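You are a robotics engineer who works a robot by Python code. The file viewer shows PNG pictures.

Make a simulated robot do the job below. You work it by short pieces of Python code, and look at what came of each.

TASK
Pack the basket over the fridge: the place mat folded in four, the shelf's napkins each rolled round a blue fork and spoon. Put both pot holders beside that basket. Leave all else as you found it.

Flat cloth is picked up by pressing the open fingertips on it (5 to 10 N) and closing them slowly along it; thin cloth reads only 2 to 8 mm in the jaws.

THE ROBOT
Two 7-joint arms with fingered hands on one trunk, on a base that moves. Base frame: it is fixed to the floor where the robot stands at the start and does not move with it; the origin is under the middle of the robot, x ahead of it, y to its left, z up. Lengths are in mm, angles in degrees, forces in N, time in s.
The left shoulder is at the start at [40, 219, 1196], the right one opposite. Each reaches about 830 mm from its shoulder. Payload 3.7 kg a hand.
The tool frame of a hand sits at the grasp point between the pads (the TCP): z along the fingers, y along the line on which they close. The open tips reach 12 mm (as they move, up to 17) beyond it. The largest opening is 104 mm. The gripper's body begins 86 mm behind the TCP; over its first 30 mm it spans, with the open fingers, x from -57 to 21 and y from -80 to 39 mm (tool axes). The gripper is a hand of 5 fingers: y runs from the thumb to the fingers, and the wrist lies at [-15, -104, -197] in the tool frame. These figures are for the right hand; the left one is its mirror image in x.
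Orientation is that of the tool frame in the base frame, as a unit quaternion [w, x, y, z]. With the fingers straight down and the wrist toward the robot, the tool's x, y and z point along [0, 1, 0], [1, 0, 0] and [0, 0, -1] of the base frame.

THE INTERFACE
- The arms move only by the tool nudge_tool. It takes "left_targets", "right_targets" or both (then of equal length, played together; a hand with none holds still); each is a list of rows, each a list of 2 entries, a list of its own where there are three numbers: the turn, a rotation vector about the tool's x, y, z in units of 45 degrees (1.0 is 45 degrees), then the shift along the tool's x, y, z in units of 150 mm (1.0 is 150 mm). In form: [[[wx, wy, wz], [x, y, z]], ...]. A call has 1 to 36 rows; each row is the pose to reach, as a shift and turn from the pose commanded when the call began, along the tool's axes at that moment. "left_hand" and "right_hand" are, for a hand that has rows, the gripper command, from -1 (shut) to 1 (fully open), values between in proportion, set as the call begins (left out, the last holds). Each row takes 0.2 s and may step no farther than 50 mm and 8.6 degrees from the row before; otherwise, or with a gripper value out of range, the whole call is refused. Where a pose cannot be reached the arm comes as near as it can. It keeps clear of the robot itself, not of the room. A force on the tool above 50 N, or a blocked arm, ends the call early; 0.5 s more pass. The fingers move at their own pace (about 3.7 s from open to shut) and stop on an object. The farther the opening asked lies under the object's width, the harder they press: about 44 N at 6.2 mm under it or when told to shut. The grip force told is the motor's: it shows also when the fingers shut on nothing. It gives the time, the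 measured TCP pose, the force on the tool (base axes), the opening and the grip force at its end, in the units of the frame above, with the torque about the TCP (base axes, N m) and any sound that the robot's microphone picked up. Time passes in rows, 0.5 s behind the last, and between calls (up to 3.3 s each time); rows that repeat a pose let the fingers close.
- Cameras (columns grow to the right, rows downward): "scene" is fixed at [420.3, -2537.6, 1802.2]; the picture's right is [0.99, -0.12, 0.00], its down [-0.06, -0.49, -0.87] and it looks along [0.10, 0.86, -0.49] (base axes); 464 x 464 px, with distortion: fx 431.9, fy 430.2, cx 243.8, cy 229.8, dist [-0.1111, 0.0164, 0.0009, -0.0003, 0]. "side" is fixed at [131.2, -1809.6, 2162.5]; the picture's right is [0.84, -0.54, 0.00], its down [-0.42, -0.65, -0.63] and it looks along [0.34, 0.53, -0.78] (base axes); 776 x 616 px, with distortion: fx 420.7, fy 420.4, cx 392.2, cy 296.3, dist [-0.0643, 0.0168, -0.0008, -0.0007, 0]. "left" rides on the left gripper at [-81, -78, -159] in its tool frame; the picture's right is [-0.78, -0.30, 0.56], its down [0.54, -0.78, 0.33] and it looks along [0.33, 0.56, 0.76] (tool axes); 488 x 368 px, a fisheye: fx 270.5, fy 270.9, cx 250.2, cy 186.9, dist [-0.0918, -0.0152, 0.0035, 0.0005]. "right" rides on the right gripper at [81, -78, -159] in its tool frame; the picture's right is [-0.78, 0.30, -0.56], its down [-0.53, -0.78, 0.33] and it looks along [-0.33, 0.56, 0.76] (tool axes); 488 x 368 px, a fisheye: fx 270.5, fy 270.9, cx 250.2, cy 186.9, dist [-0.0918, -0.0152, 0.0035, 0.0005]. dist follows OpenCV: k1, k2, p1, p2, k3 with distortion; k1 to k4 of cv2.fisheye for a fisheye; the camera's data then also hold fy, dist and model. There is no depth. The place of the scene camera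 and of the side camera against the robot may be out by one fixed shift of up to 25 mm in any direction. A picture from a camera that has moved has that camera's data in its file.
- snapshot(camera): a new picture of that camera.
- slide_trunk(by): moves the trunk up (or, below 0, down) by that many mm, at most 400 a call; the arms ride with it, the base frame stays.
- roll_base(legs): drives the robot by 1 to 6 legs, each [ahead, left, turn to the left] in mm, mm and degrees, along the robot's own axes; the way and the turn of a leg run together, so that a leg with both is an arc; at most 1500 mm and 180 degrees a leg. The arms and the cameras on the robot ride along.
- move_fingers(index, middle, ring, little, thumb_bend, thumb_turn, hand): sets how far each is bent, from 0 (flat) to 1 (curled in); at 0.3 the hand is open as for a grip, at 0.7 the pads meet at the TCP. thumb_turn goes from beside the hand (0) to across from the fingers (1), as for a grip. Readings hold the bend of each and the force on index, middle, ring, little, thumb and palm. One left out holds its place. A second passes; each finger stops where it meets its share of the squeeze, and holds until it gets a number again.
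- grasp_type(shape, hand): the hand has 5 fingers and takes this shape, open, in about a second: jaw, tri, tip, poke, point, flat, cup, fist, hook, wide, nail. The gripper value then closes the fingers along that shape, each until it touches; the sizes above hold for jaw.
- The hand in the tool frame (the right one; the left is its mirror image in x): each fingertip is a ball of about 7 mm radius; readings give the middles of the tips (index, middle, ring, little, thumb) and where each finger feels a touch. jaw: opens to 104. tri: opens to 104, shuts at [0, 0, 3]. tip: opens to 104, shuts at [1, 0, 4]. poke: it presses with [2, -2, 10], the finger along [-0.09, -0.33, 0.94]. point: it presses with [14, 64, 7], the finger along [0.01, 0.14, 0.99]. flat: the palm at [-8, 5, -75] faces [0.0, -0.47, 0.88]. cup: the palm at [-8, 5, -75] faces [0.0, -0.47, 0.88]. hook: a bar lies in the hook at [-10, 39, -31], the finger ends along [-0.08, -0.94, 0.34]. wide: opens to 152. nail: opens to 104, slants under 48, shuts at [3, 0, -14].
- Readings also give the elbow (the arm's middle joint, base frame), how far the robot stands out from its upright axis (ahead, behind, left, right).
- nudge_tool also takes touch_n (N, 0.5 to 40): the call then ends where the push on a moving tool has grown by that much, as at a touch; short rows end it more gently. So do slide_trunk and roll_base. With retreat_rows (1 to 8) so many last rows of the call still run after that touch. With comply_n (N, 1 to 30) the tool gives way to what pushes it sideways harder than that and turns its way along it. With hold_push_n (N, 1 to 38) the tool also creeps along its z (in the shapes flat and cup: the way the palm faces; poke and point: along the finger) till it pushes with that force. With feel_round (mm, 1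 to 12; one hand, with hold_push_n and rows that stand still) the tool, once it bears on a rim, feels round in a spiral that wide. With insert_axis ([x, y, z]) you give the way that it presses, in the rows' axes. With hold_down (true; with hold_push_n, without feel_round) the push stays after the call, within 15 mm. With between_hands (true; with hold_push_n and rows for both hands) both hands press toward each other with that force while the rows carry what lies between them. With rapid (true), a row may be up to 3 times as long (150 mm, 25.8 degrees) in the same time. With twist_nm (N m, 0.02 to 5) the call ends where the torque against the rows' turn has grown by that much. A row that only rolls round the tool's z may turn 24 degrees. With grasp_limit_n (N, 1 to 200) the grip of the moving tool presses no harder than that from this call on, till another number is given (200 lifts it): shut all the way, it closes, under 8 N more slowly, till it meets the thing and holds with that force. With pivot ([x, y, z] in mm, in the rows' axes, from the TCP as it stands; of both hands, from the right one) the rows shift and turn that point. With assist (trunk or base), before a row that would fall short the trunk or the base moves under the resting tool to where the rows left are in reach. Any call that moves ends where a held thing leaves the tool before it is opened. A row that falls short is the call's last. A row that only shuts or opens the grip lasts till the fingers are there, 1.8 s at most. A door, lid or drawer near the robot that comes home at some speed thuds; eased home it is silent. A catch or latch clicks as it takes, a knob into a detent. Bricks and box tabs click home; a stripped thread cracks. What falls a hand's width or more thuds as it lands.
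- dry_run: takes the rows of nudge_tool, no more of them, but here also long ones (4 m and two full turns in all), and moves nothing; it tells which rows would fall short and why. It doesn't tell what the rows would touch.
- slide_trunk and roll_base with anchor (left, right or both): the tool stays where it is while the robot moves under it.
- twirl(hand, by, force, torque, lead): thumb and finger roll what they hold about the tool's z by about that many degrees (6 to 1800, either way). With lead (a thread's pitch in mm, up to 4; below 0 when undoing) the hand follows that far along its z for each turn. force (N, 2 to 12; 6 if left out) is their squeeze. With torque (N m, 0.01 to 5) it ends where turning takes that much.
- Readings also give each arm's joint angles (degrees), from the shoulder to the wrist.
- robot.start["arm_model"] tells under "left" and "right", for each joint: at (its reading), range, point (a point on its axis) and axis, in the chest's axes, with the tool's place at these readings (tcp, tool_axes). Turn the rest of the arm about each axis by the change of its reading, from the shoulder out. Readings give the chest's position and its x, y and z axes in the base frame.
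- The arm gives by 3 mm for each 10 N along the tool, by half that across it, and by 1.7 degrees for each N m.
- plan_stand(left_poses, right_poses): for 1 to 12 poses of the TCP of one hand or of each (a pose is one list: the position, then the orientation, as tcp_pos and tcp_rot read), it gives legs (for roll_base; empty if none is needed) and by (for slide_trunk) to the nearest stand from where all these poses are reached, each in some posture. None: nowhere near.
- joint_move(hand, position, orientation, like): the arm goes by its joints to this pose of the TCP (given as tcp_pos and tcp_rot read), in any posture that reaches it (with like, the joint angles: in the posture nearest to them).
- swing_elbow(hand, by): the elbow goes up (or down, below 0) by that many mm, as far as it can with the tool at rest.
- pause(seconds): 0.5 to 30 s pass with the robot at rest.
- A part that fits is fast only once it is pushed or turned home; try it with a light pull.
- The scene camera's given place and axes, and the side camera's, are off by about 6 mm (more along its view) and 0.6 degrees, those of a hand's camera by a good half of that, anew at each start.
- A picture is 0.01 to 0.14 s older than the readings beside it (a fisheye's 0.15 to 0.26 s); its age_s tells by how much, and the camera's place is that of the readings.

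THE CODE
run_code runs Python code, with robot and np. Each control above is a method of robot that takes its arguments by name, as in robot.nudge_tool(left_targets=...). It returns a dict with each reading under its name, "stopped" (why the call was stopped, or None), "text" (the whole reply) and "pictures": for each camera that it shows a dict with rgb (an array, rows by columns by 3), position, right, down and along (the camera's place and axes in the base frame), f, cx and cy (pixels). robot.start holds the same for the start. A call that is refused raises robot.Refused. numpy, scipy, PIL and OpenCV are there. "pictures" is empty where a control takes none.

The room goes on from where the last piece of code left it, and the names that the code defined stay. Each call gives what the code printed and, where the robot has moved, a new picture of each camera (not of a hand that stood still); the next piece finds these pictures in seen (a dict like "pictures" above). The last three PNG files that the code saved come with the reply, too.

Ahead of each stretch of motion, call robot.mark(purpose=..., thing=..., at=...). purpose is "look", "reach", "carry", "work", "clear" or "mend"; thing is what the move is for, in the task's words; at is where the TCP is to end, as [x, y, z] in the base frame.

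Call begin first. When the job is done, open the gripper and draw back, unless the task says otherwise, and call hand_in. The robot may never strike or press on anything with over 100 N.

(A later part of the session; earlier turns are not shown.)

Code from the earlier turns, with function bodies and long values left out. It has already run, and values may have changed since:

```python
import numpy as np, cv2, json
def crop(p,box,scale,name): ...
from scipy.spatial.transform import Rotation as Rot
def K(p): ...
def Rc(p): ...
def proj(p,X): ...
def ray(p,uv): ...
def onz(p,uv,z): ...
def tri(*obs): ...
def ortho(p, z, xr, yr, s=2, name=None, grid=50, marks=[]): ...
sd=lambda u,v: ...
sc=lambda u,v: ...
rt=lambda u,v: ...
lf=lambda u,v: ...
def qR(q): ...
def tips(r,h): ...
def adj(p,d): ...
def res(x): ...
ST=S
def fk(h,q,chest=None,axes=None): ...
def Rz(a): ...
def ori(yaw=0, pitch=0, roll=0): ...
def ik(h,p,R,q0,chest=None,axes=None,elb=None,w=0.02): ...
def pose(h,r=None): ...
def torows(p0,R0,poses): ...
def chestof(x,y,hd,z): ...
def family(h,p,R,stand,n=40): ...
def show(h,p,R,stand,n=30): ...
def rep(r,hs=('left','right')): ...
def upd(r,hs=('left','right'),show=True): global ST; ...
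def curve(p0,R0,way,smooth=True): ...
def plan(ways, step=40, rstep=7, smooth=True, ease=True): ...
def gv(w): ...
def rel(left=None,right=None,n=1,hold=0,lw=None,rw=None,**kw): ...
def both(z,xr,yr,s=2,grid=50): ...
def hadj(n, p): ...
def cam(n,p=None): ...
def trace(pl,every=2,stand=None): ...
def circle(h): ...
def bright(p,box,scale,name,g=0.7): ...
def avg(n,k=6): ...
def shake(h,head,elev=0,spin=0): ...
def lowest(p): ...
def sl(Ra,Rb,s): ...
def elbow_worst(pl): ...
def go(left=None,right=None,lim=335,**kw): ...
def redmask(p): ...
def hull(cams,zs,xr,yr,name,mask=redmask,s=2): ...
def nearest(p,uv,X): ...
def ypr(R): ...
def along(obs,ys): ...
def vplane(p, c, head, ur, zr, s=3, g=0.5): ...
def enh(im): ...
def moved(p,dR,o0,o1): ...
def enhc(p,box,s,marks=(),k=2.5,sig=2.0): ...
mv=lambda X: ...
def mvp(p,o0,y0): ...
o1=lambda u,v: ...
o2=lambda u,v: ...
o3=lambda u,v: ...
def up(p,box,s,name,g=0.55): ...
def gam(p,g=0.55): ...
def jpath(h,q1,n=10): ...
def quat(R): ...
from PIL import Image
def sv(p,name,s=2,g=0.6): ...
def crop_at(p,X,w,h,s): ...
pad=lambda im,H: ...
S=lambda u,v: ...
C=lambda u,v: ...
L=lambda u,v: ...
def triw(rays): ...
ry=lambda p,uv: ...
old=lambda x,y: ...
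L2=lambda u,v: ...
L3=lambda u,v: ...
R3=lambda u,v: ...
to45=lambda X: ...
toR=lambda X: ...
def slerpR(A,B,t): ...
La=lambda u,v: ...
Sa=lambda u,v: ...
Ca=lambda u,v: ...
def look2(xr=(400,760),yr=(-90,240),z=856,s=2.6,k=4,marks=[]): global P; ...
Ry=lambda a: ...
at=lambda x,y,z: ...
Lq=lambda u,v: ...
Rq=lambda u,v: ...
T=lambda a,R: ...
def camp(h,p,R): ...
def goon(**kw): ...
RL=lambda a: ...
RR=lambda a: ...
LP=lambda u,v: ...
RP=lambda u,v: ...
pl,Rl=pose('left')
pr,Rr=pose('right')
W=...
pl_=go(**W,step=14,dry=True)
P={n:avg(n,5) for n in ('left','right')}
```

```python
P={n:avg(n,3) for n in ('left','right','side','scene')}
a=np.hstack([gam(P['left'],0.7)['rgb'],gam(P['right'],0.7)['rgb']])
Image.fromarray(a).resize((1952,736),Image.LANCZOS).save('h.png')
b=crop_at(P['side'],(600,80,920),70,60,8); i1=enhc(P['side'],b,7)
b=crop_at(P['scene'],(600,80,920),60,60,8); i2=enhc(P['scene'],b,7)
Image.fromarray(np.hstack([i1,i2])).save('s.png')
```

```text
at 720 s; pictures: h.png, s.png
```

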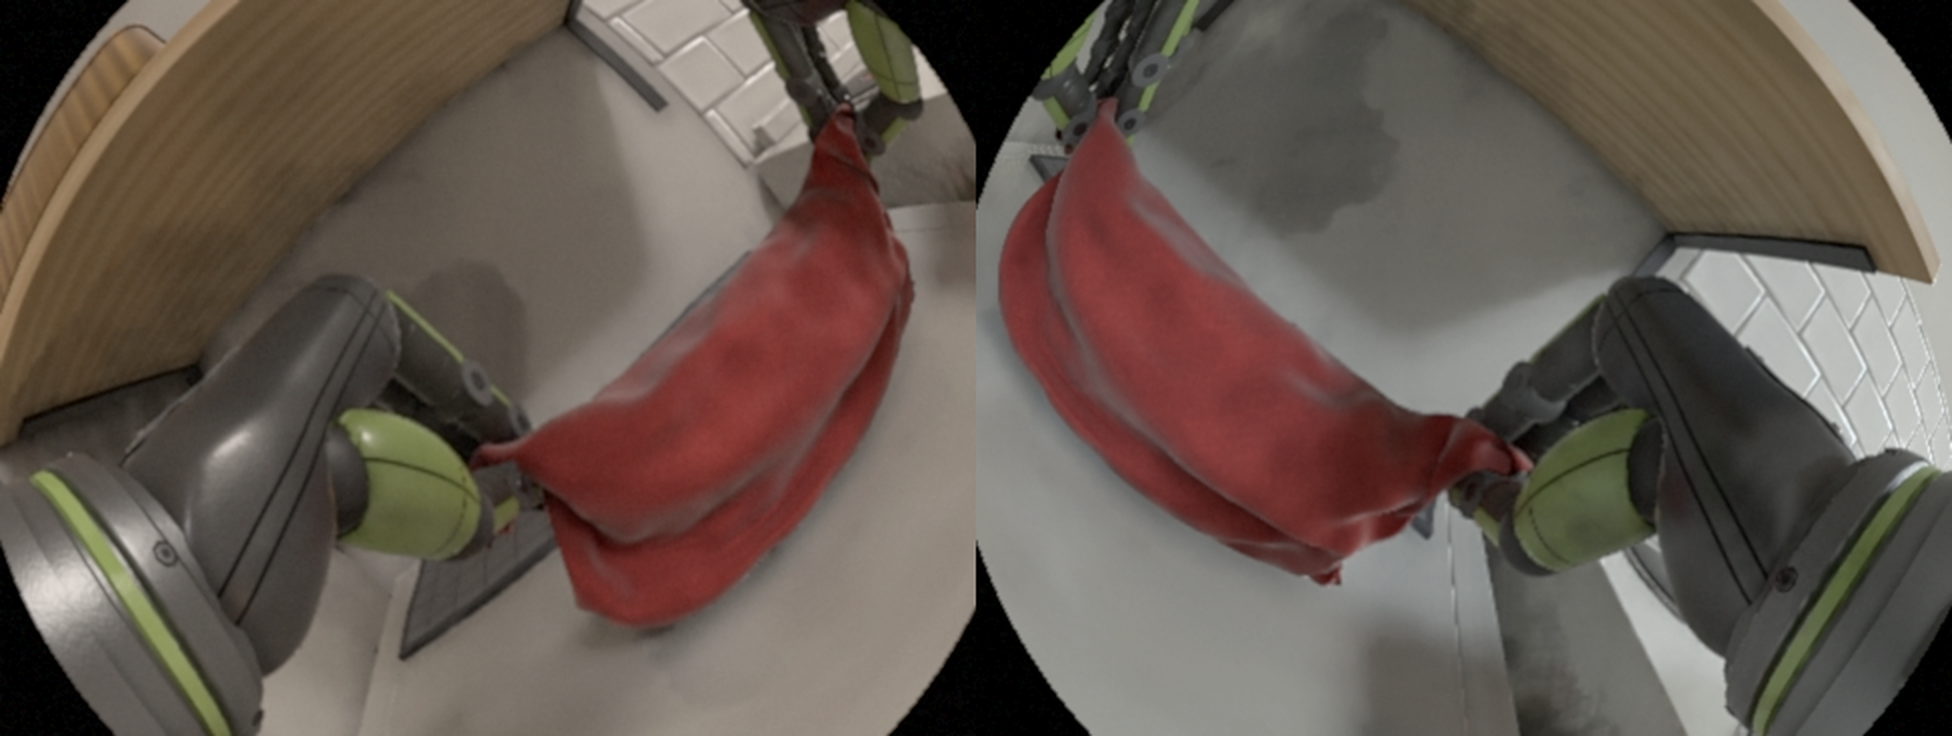

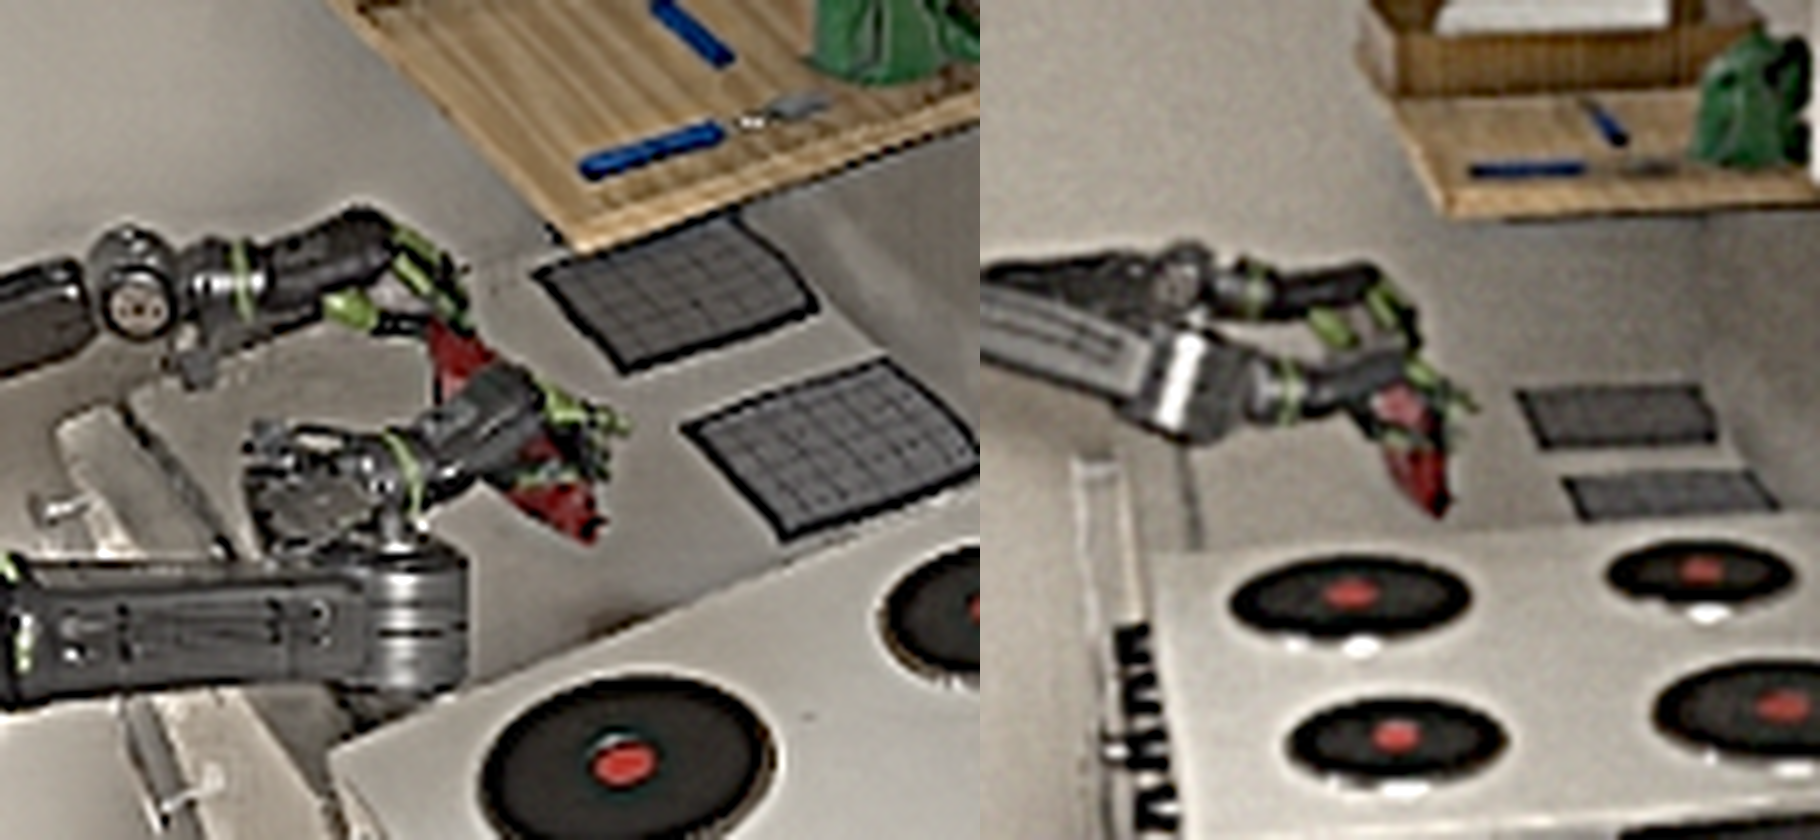

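```python
robot.mark(purpose='work',thing='red napkin',at=[535,187,878])
r=go(left=[((612,186,935),T(45,Rl)),((575,186,900),T(45,Rl)),((535,187,878),T(38,Rl))],
     right=[((620,-23,935),T(45,Rr)),((583,-23,900),T(45,Rr)),((543,-24,878),T(38,Rr))],step=12,rstep=4,hold=2)
look2(xr=(440,700),yr=(-80,240),z=862,s=2.8)
a=np.hstack([gam(P['left'],0.7)['rgb'],gam(P['right'],0.7)['rgb']])
Image.fromarray(a).resize((1952,736),Image.LANCZOS).save('h.png')
```

```text
t 722.4 stopped: None
  left [535.  187.4 878.6] ypr [-17.6  37.9   5.6] F [-0.1, -0.4, 0.8] w 0.0 g 44.5 ff [0.0, 0.0, 0.0, 0.0, 0.0, 0.1] 
      q [-19.  46.   2. 109.  47. -11.  -9.] elb [51.1, 291.1, 1008.0]
  right [542.7 -24.7 877.5] ypr [11.7 38.7 -2. ] F [0.1, 0.7, 0.5] w 0.0 g 43.8 ff [0.1, 0.0, 0.0, 0.1, 0.0, 0.0] 
      q [  61.   -1. -111.   90.  -17.  -87.  106.] elb [378.0, -350.0, 1065.2]
  base [64.0, -155.8, 0.1] chest z 1223.7 ["left joints allow a turn about the tool's z of: [270.0, -50.0]", "right joints allow a turn about the tool's z of: [60.0, -120.0]", 'stops so far: 1']
at 723 s; pictures: scene, right, left, side, o.png, h.png
```

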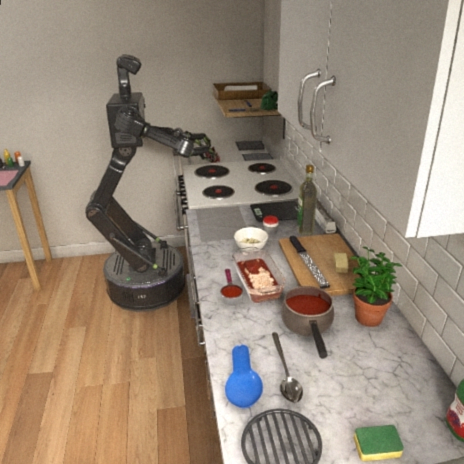

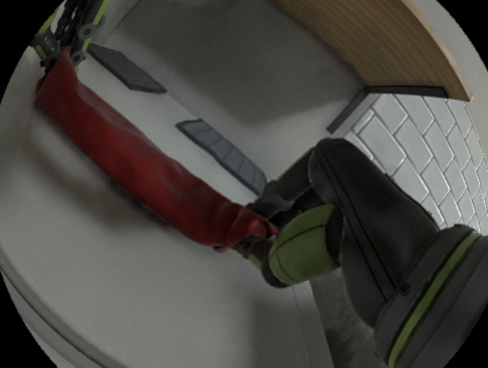

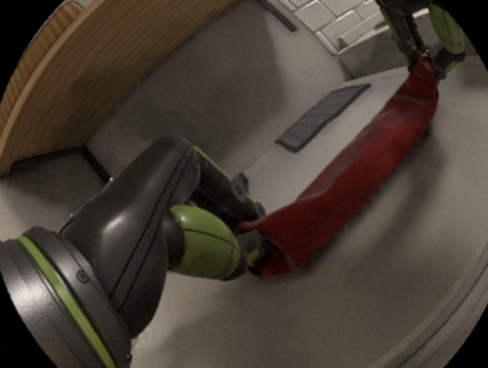

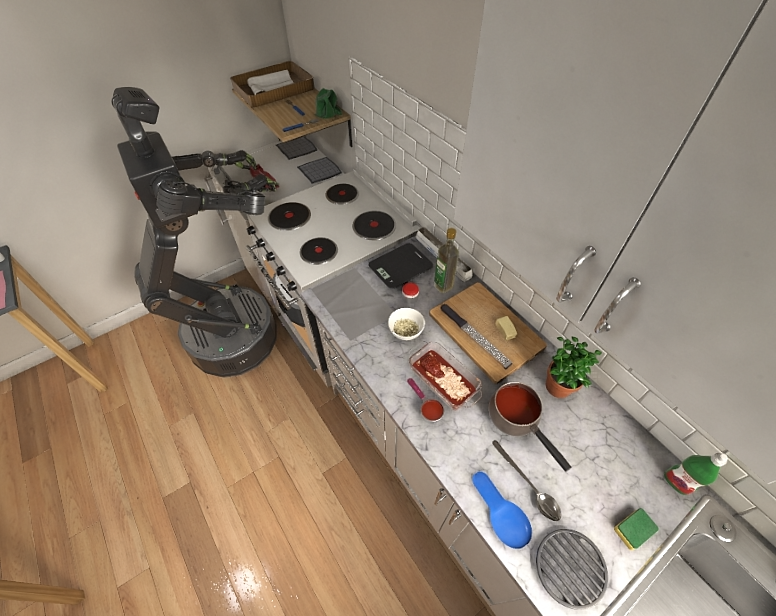

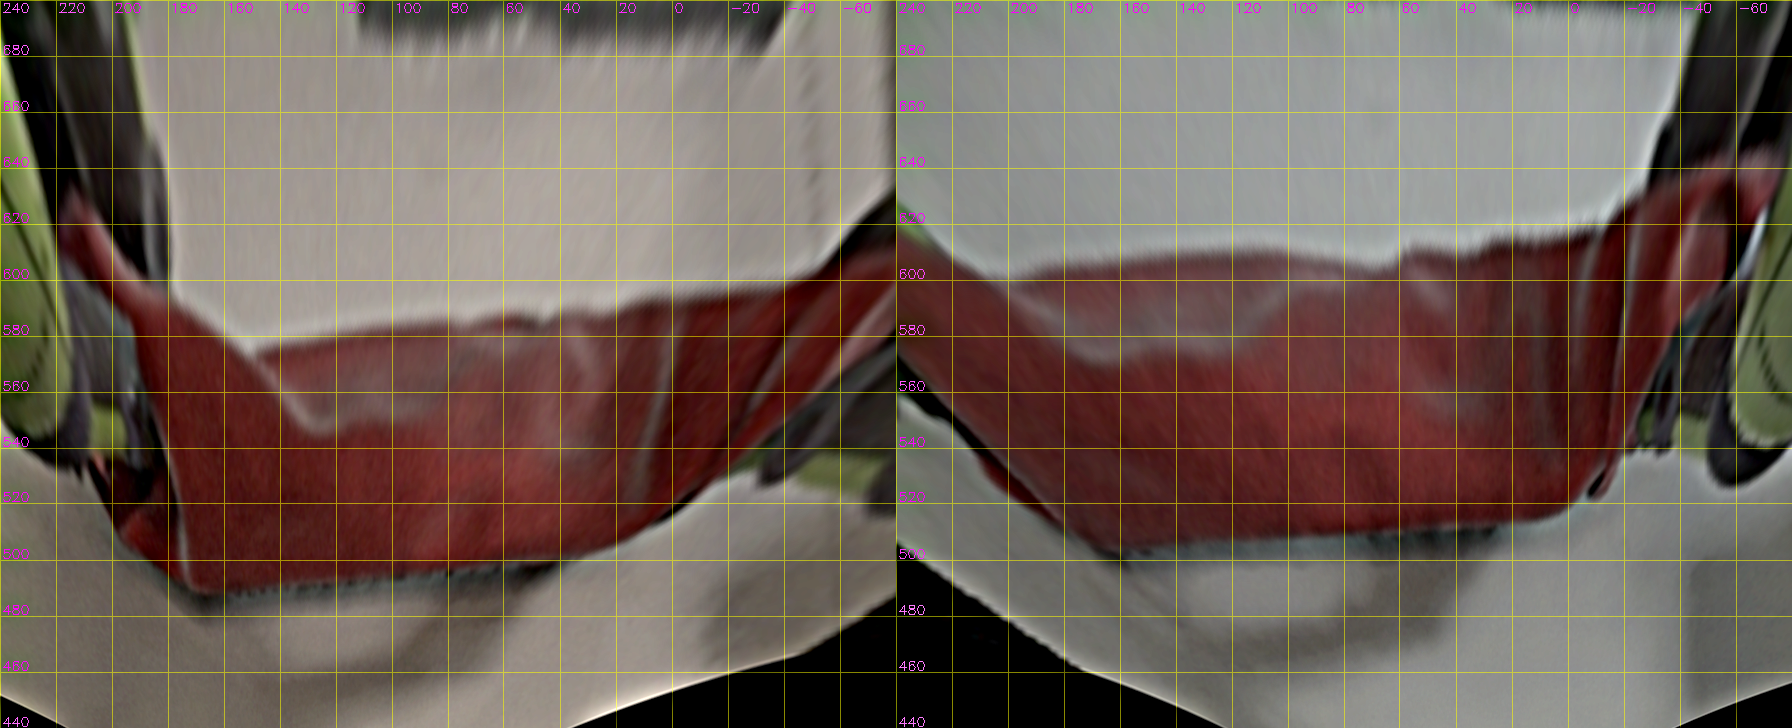

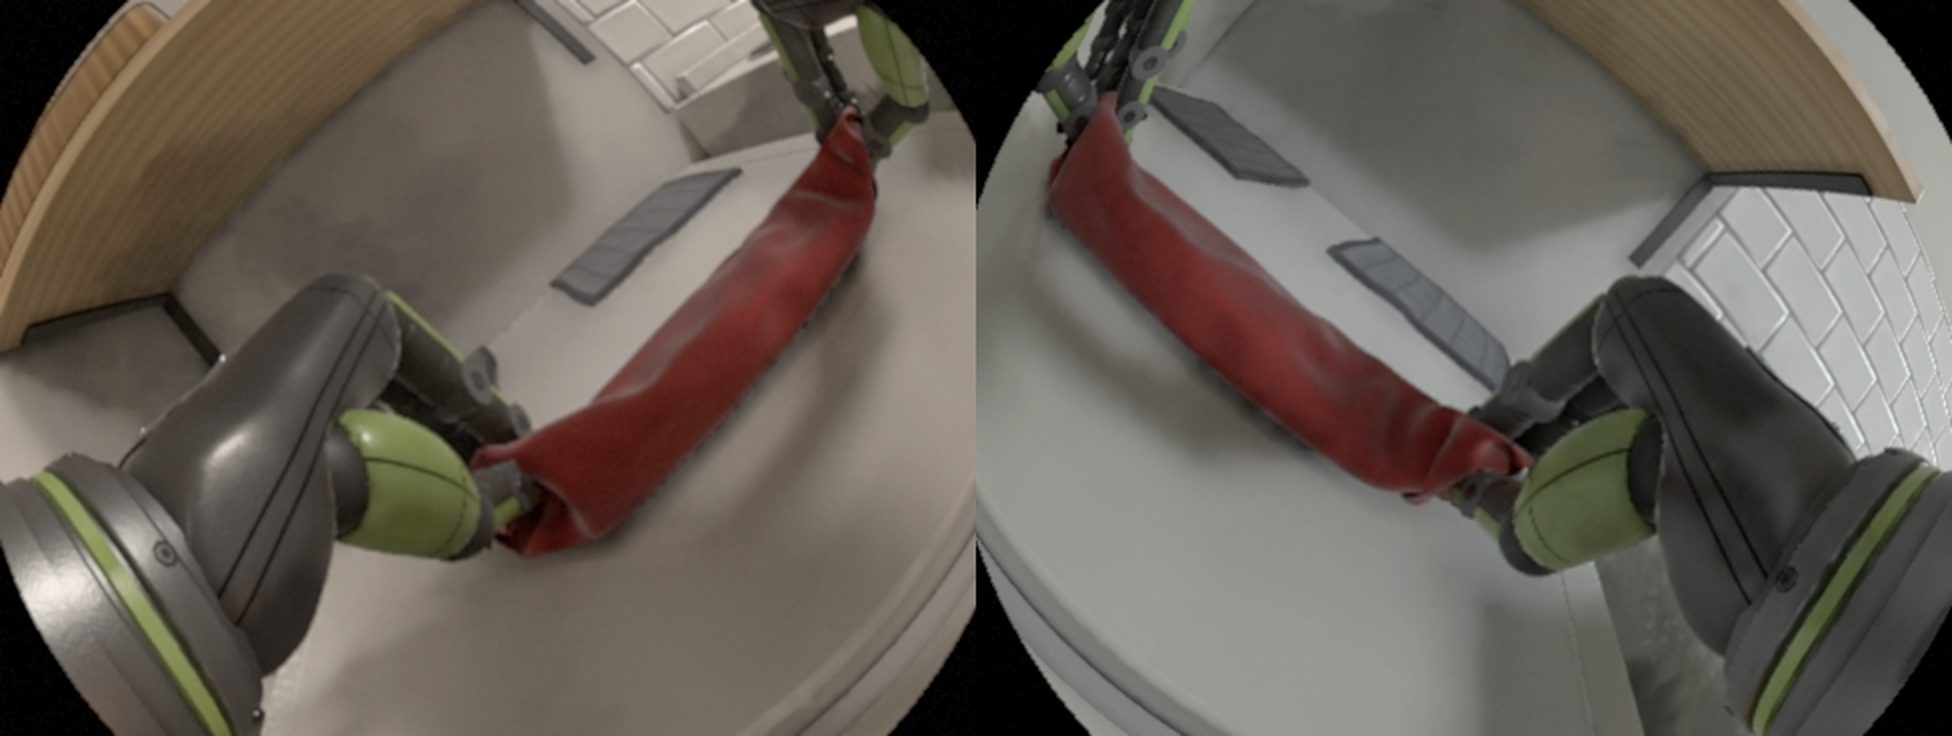

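```python
PS={n:avg(n,8) for n in ('side','scene')}
mk=[(x,y,850) for x in (500,550,600) for y in (0,160)]
b=crop_at(PS['side'],(550,80,870),45,40,8); i1=enhc(PS['side'],b,11,marks=mk)
b=crop_at(PS['scene'],(550,80,870),40,40,8); i2=enhc(PS['scene'],b,11,marks=mk)
Image.fromarray(np.hstack([i1,i2])).save('s.png')
print(P['left']['position'],P['right']['position'])
Image.fromarray(enhc(P['left'],(220,30,460,300),4)).save('l.png')
Image.fromarray(enhc(P['right'],(20,30,300,280),4)).save('r.png')
```

```text
[359.2 142.2 948.4] [370.   28.1 949.7]
at 727 s; pictures: s.png, l.png, r.png
```

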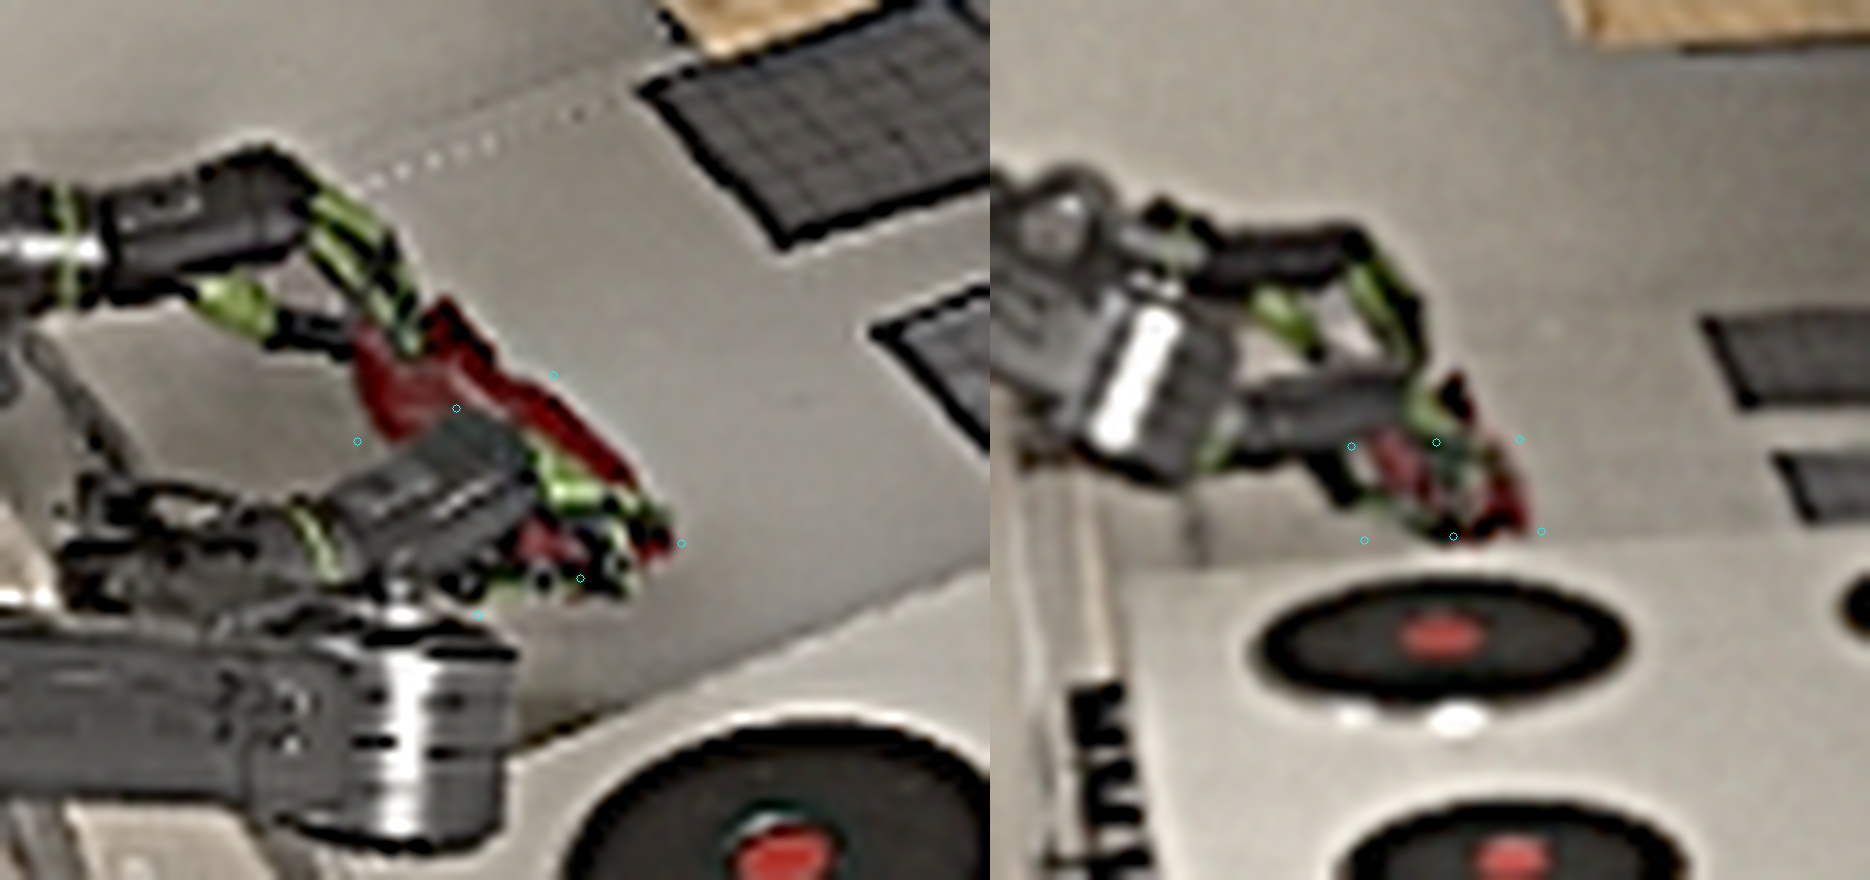

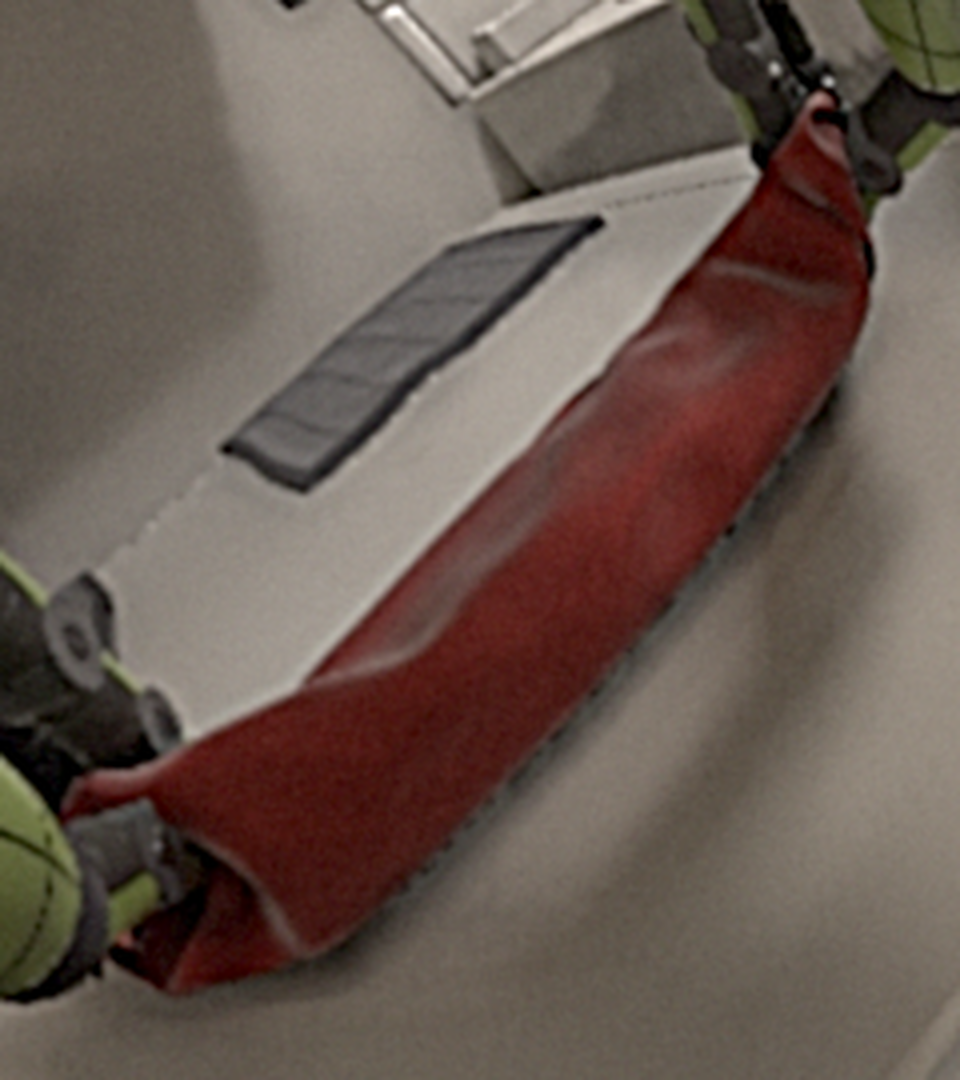

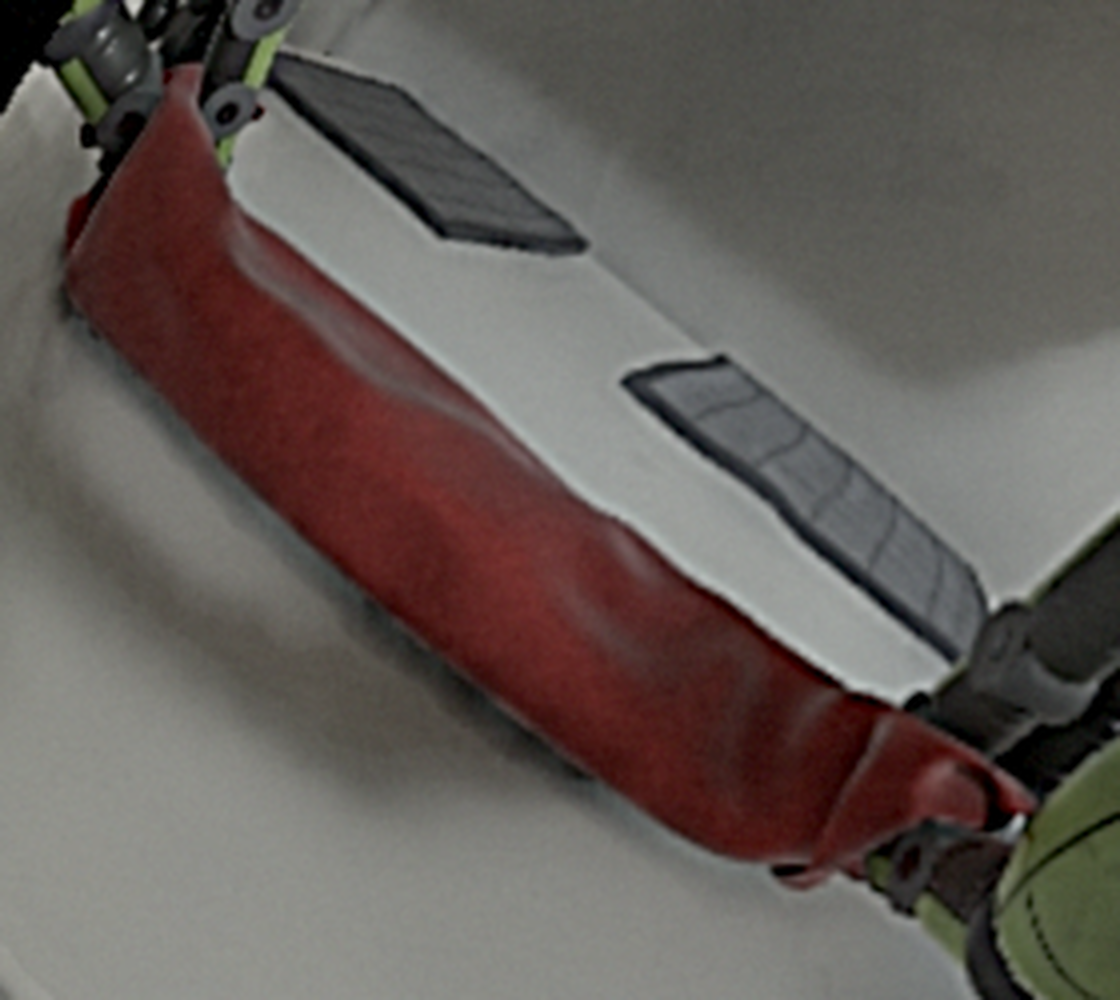

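```python
Rx=lambda a: Rot.from_euler('x',a,degrees=True).as_matrix()
def boxpts(h,p,R):
    s=1 if h=='right' else -1
    g=[(s*x,y,z) for x in np.linspace(-57,21,5) for y in np.linspace(-80,39,7) for z in (-86,-100,-116,-129)]
    g+=[(s*x,y,z) for x in np.linspace(-50,18,4) for y,z in ((50,-70),(45,-45),(25,-20),(-55,-60),(-35,-30))]
    for t in np.linspace(0,1,5):
        c=np.array([s*-15,-40-64*t,-129-68*t])
        g+=[tuple(c+d) for d in ((40,0,0),(-40,0,0),(0,35,-20),(0,-35,20))]
    c=np.array([s*81,-78,-159.]); g+=[tuple(c+d) for d in ((20,0,0),(-20,0,0),(0,20,0),(0,-20,0),(0,0,20),(0,0,-25),(-40,0,0))]
    return p+np.array(g,float)@R.T
from scipy.spatial.distance import cdist
def hd(pl,Rl_,pr,Rr_): return cdist(boxpts('left',np.array(pl,float),Rl_),boxpts('right',np.array(pr,float),Rr_)).min().round()
for roll in (0,15,25,35):
  for lean in (25,38):
    R_=Rx(roll)@T(lean,Rr); p_=np.array([545,-22,910.])
    q,e,pts=ik('right',p_,R_,np.array(ST['right_joint angles']))
    print(roll,lean,hd((550,92,862),ori(2,0,0),p_,R_),hd((550,92,920),ori(2,0,0),p_,R_),boxpts('right',p_,R_)[:,2].min().round(),q.round(),round(e,1),pts[3].round(),pts[5].round())
```

```text
0 25 7.0 41.0 921.0 [  66.    1. -101.   95.    2.  -83.   97.] 0.0 [ 392. -359. 1094.] [ 371.  -71. 1042.]
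0 38 2.0 33.0 911.0 [  64.   -1. -108.   93.  -14.  -88.  103.] 0.0 [ 386. -350. 1081.] [346. -71. 999.]
15 25 15.0 54.0 906.0 [  63.    7. -101.   99.   -7.  -76.  111.] 0.0 [ 385. -392. 1079.] [ 371. -104. 1024.]
15 38 8.0 48.0 898.0 [  61.    4. -107.   95.  -22.  -84.  117.] 0.0 [ 377. -373. 1064.] [346. -93. 983.]
25 25 32.0 65.0 896.0 [  61.   10. -100.   99.  -14.  -71.  120.] 0.0 [ 376. -410. 1067.] [ 371. -122. 1009.]
25 38 26.0 60.0 888.0 [  58.    6. -106.   95.  -27.  -81.  127.] 0.0 [ 370. -385. 1053.] [ 346. -104.  970.]
35 25 49.0 77.0 886.0 [  58.   13. -100.   99.  -21.  -66.  131.] 0.0 [ 366. -424. 1054.] [ 371. -138.  990.]
35 38 44.0 78.0 879.0 [  56.    7. -106.   94.  -33.  -79.  137.] 0.0 [ 363. -393. 1043.] [ 346. -113.  955.]
at 727 s; pictures: none, as the robot has not moved
```

```python
robot.mark(purpose='reach',thing='red napkin roll',at=[548,92,925])
r=rel(left=(0,0,3),n=2,hold=3,lw=26)
pL,RL=pose('left'); pR,RR=pose('right')
RR2=Rx(30)@T(30,Rr)
r=go(left=[((535,205,892),T(36,Rl)),((538,200,925),T(25,Rl))],right=[(pR,RR),(pR+[0,0,4],slerpR(RR,RR2,0.3))],step=14,rstep=5,hold=1)
look2(xr=(440,700),yr=(-80,240),z=862,s=2.8)
```

```text
t 727.8 stopped: None
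  left [534.5 187.  881.1] ypr [-17.6  37.9   5.6] F [-0.3, 0.0, 0.5] w 28.4 g 0.1 ff [0.0, 0.1, 0.0, 0.0, 0.1, 0.0] 
      q [-19.  45.   2. 109.  47. -11.  -9.] elb [50.1, 289.9, 1008.1]
  base [64.0, -155.8, 0.1] chest z 1223.7 ["left joints allow a turn about the tool's z of: [270.0, -50.0]", 'stops so far: 1']
t 729.6 stopped: None
  left [537.9 199.9 925.3] ypr [-15.2  25.3   1.8] F [-0.1, -0.1, 0.3] w 27.7 g 0.1 ff [0.0, 0.0, 0.1, 0.1, 0.1, 0.1] 
      q [-13.  53.   7. 115.  50. -36.   2.] elb [81.0, 316.8, 1034.0]
  right [542.4 -24.6 882.1] ypr [ 5.4 37.7  9.4] F [0.2, 0.2, -0.5] w 0.0 g 43.3 ff [0.0, 0.1, 0.1, 0.0, 0.0, 0.1] 
      q [  60.    3. -108.   93.  -19.  -83.  112.] elb [376.0, -369.9, 1061.1]
  base [64.0, -155.8, 0.1] chest z 1223.6 ["left joints allow a turn about the tool's z of: [190.0, -150.0]", "right joints allow a turn about the tool's z of: [70.0, -360.0]", 'stops so far: 1']
at 730 s; pictures: scene, right, left, side, o.png
```

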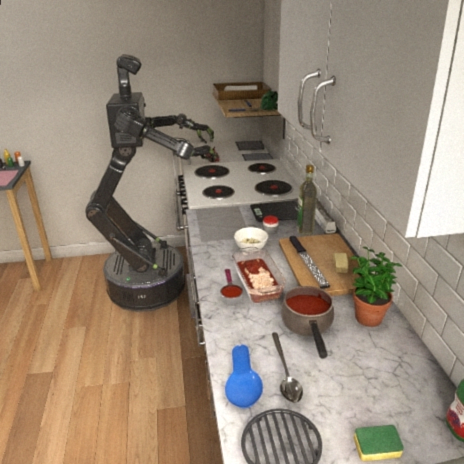

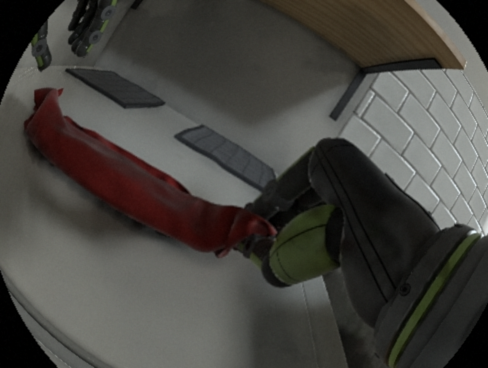

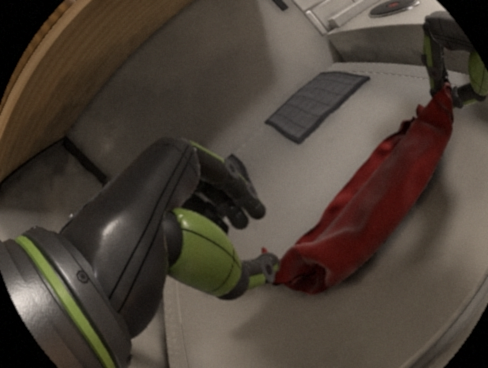

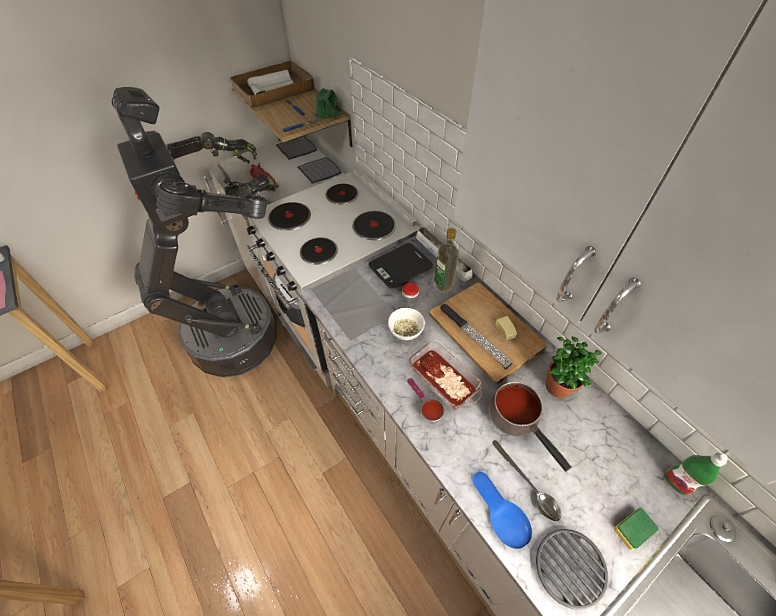

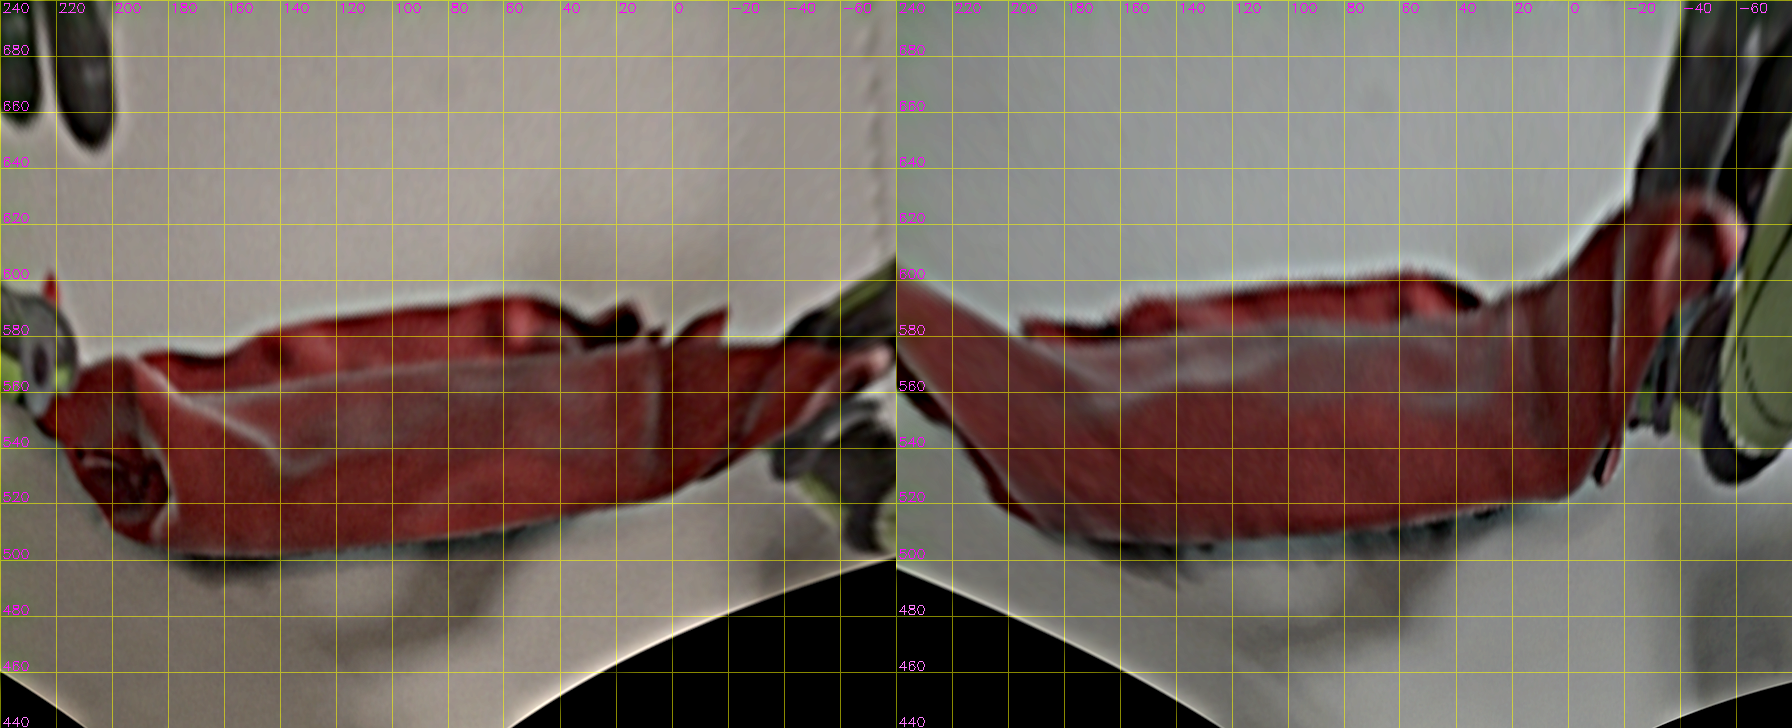

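```python
r=go(left=[((540,150,935),ori(-4,12,0)),((546,92,915),ori(5,2,0))],right=[((543,-23,896),slerpR(pose('right')[1],RR2,0.7)),((544,-20,905),RR2)],step=18,rstep=5,hold=2,lw=100)
look2(xr=(440,660),yr=(-80,240),z=862,s=2.8)
a=np.hstack([gam(P['left'],0.7)['rgb'],gam(P['right'],0.7)['rgb']])
Image.fromarray(a).resize((1952,736),Image.LANCZOS).save('h.png')
print(tips(ST,'left').round())
```

```text
t 733.0 stopped: None
  left [545.9  92.5 914.4] ypr [4.7 2.2 0.2] F [-0.5, 0.0, 0.6] w 97.3 g 0.2 ff [0.0, 0.0, 0.0, 0.0, 0.0, 0.0] 
      q [ 18.  33. -18. 118.  19. -88.  33.] elb [207.1, 233.0, 977.0]
  right [544.7 -20.  904.6] ypr [-8.3 31.4 35. ] F [0.2, 0.5, 0.0] w 0.0 g 44.2 ff [0.0, 0.1, 0.1, 0.0, 0.0, 0.1] 
      q [  58.    9. -103.   97.  -24.  -73.  128.] elb [368.0, -404.8, 1052.0]
  base [64.0, -155.8, 0.1] chest z 1225.4 ["left joints allow a turn about the tool's z of: [220.0, -50.0]", "right joints allow a turn about the tool's z of: [100.0, -150.0]", 'stops so far: 1']
[[603.  91. 914.]
 [602. 109. 912.]
 [602. 124. 916.]
 [597. 140. 935.]
 [489.  87. 909.]]
at 733 s; pictures: scene, right, left, side, o.png, h.png
```

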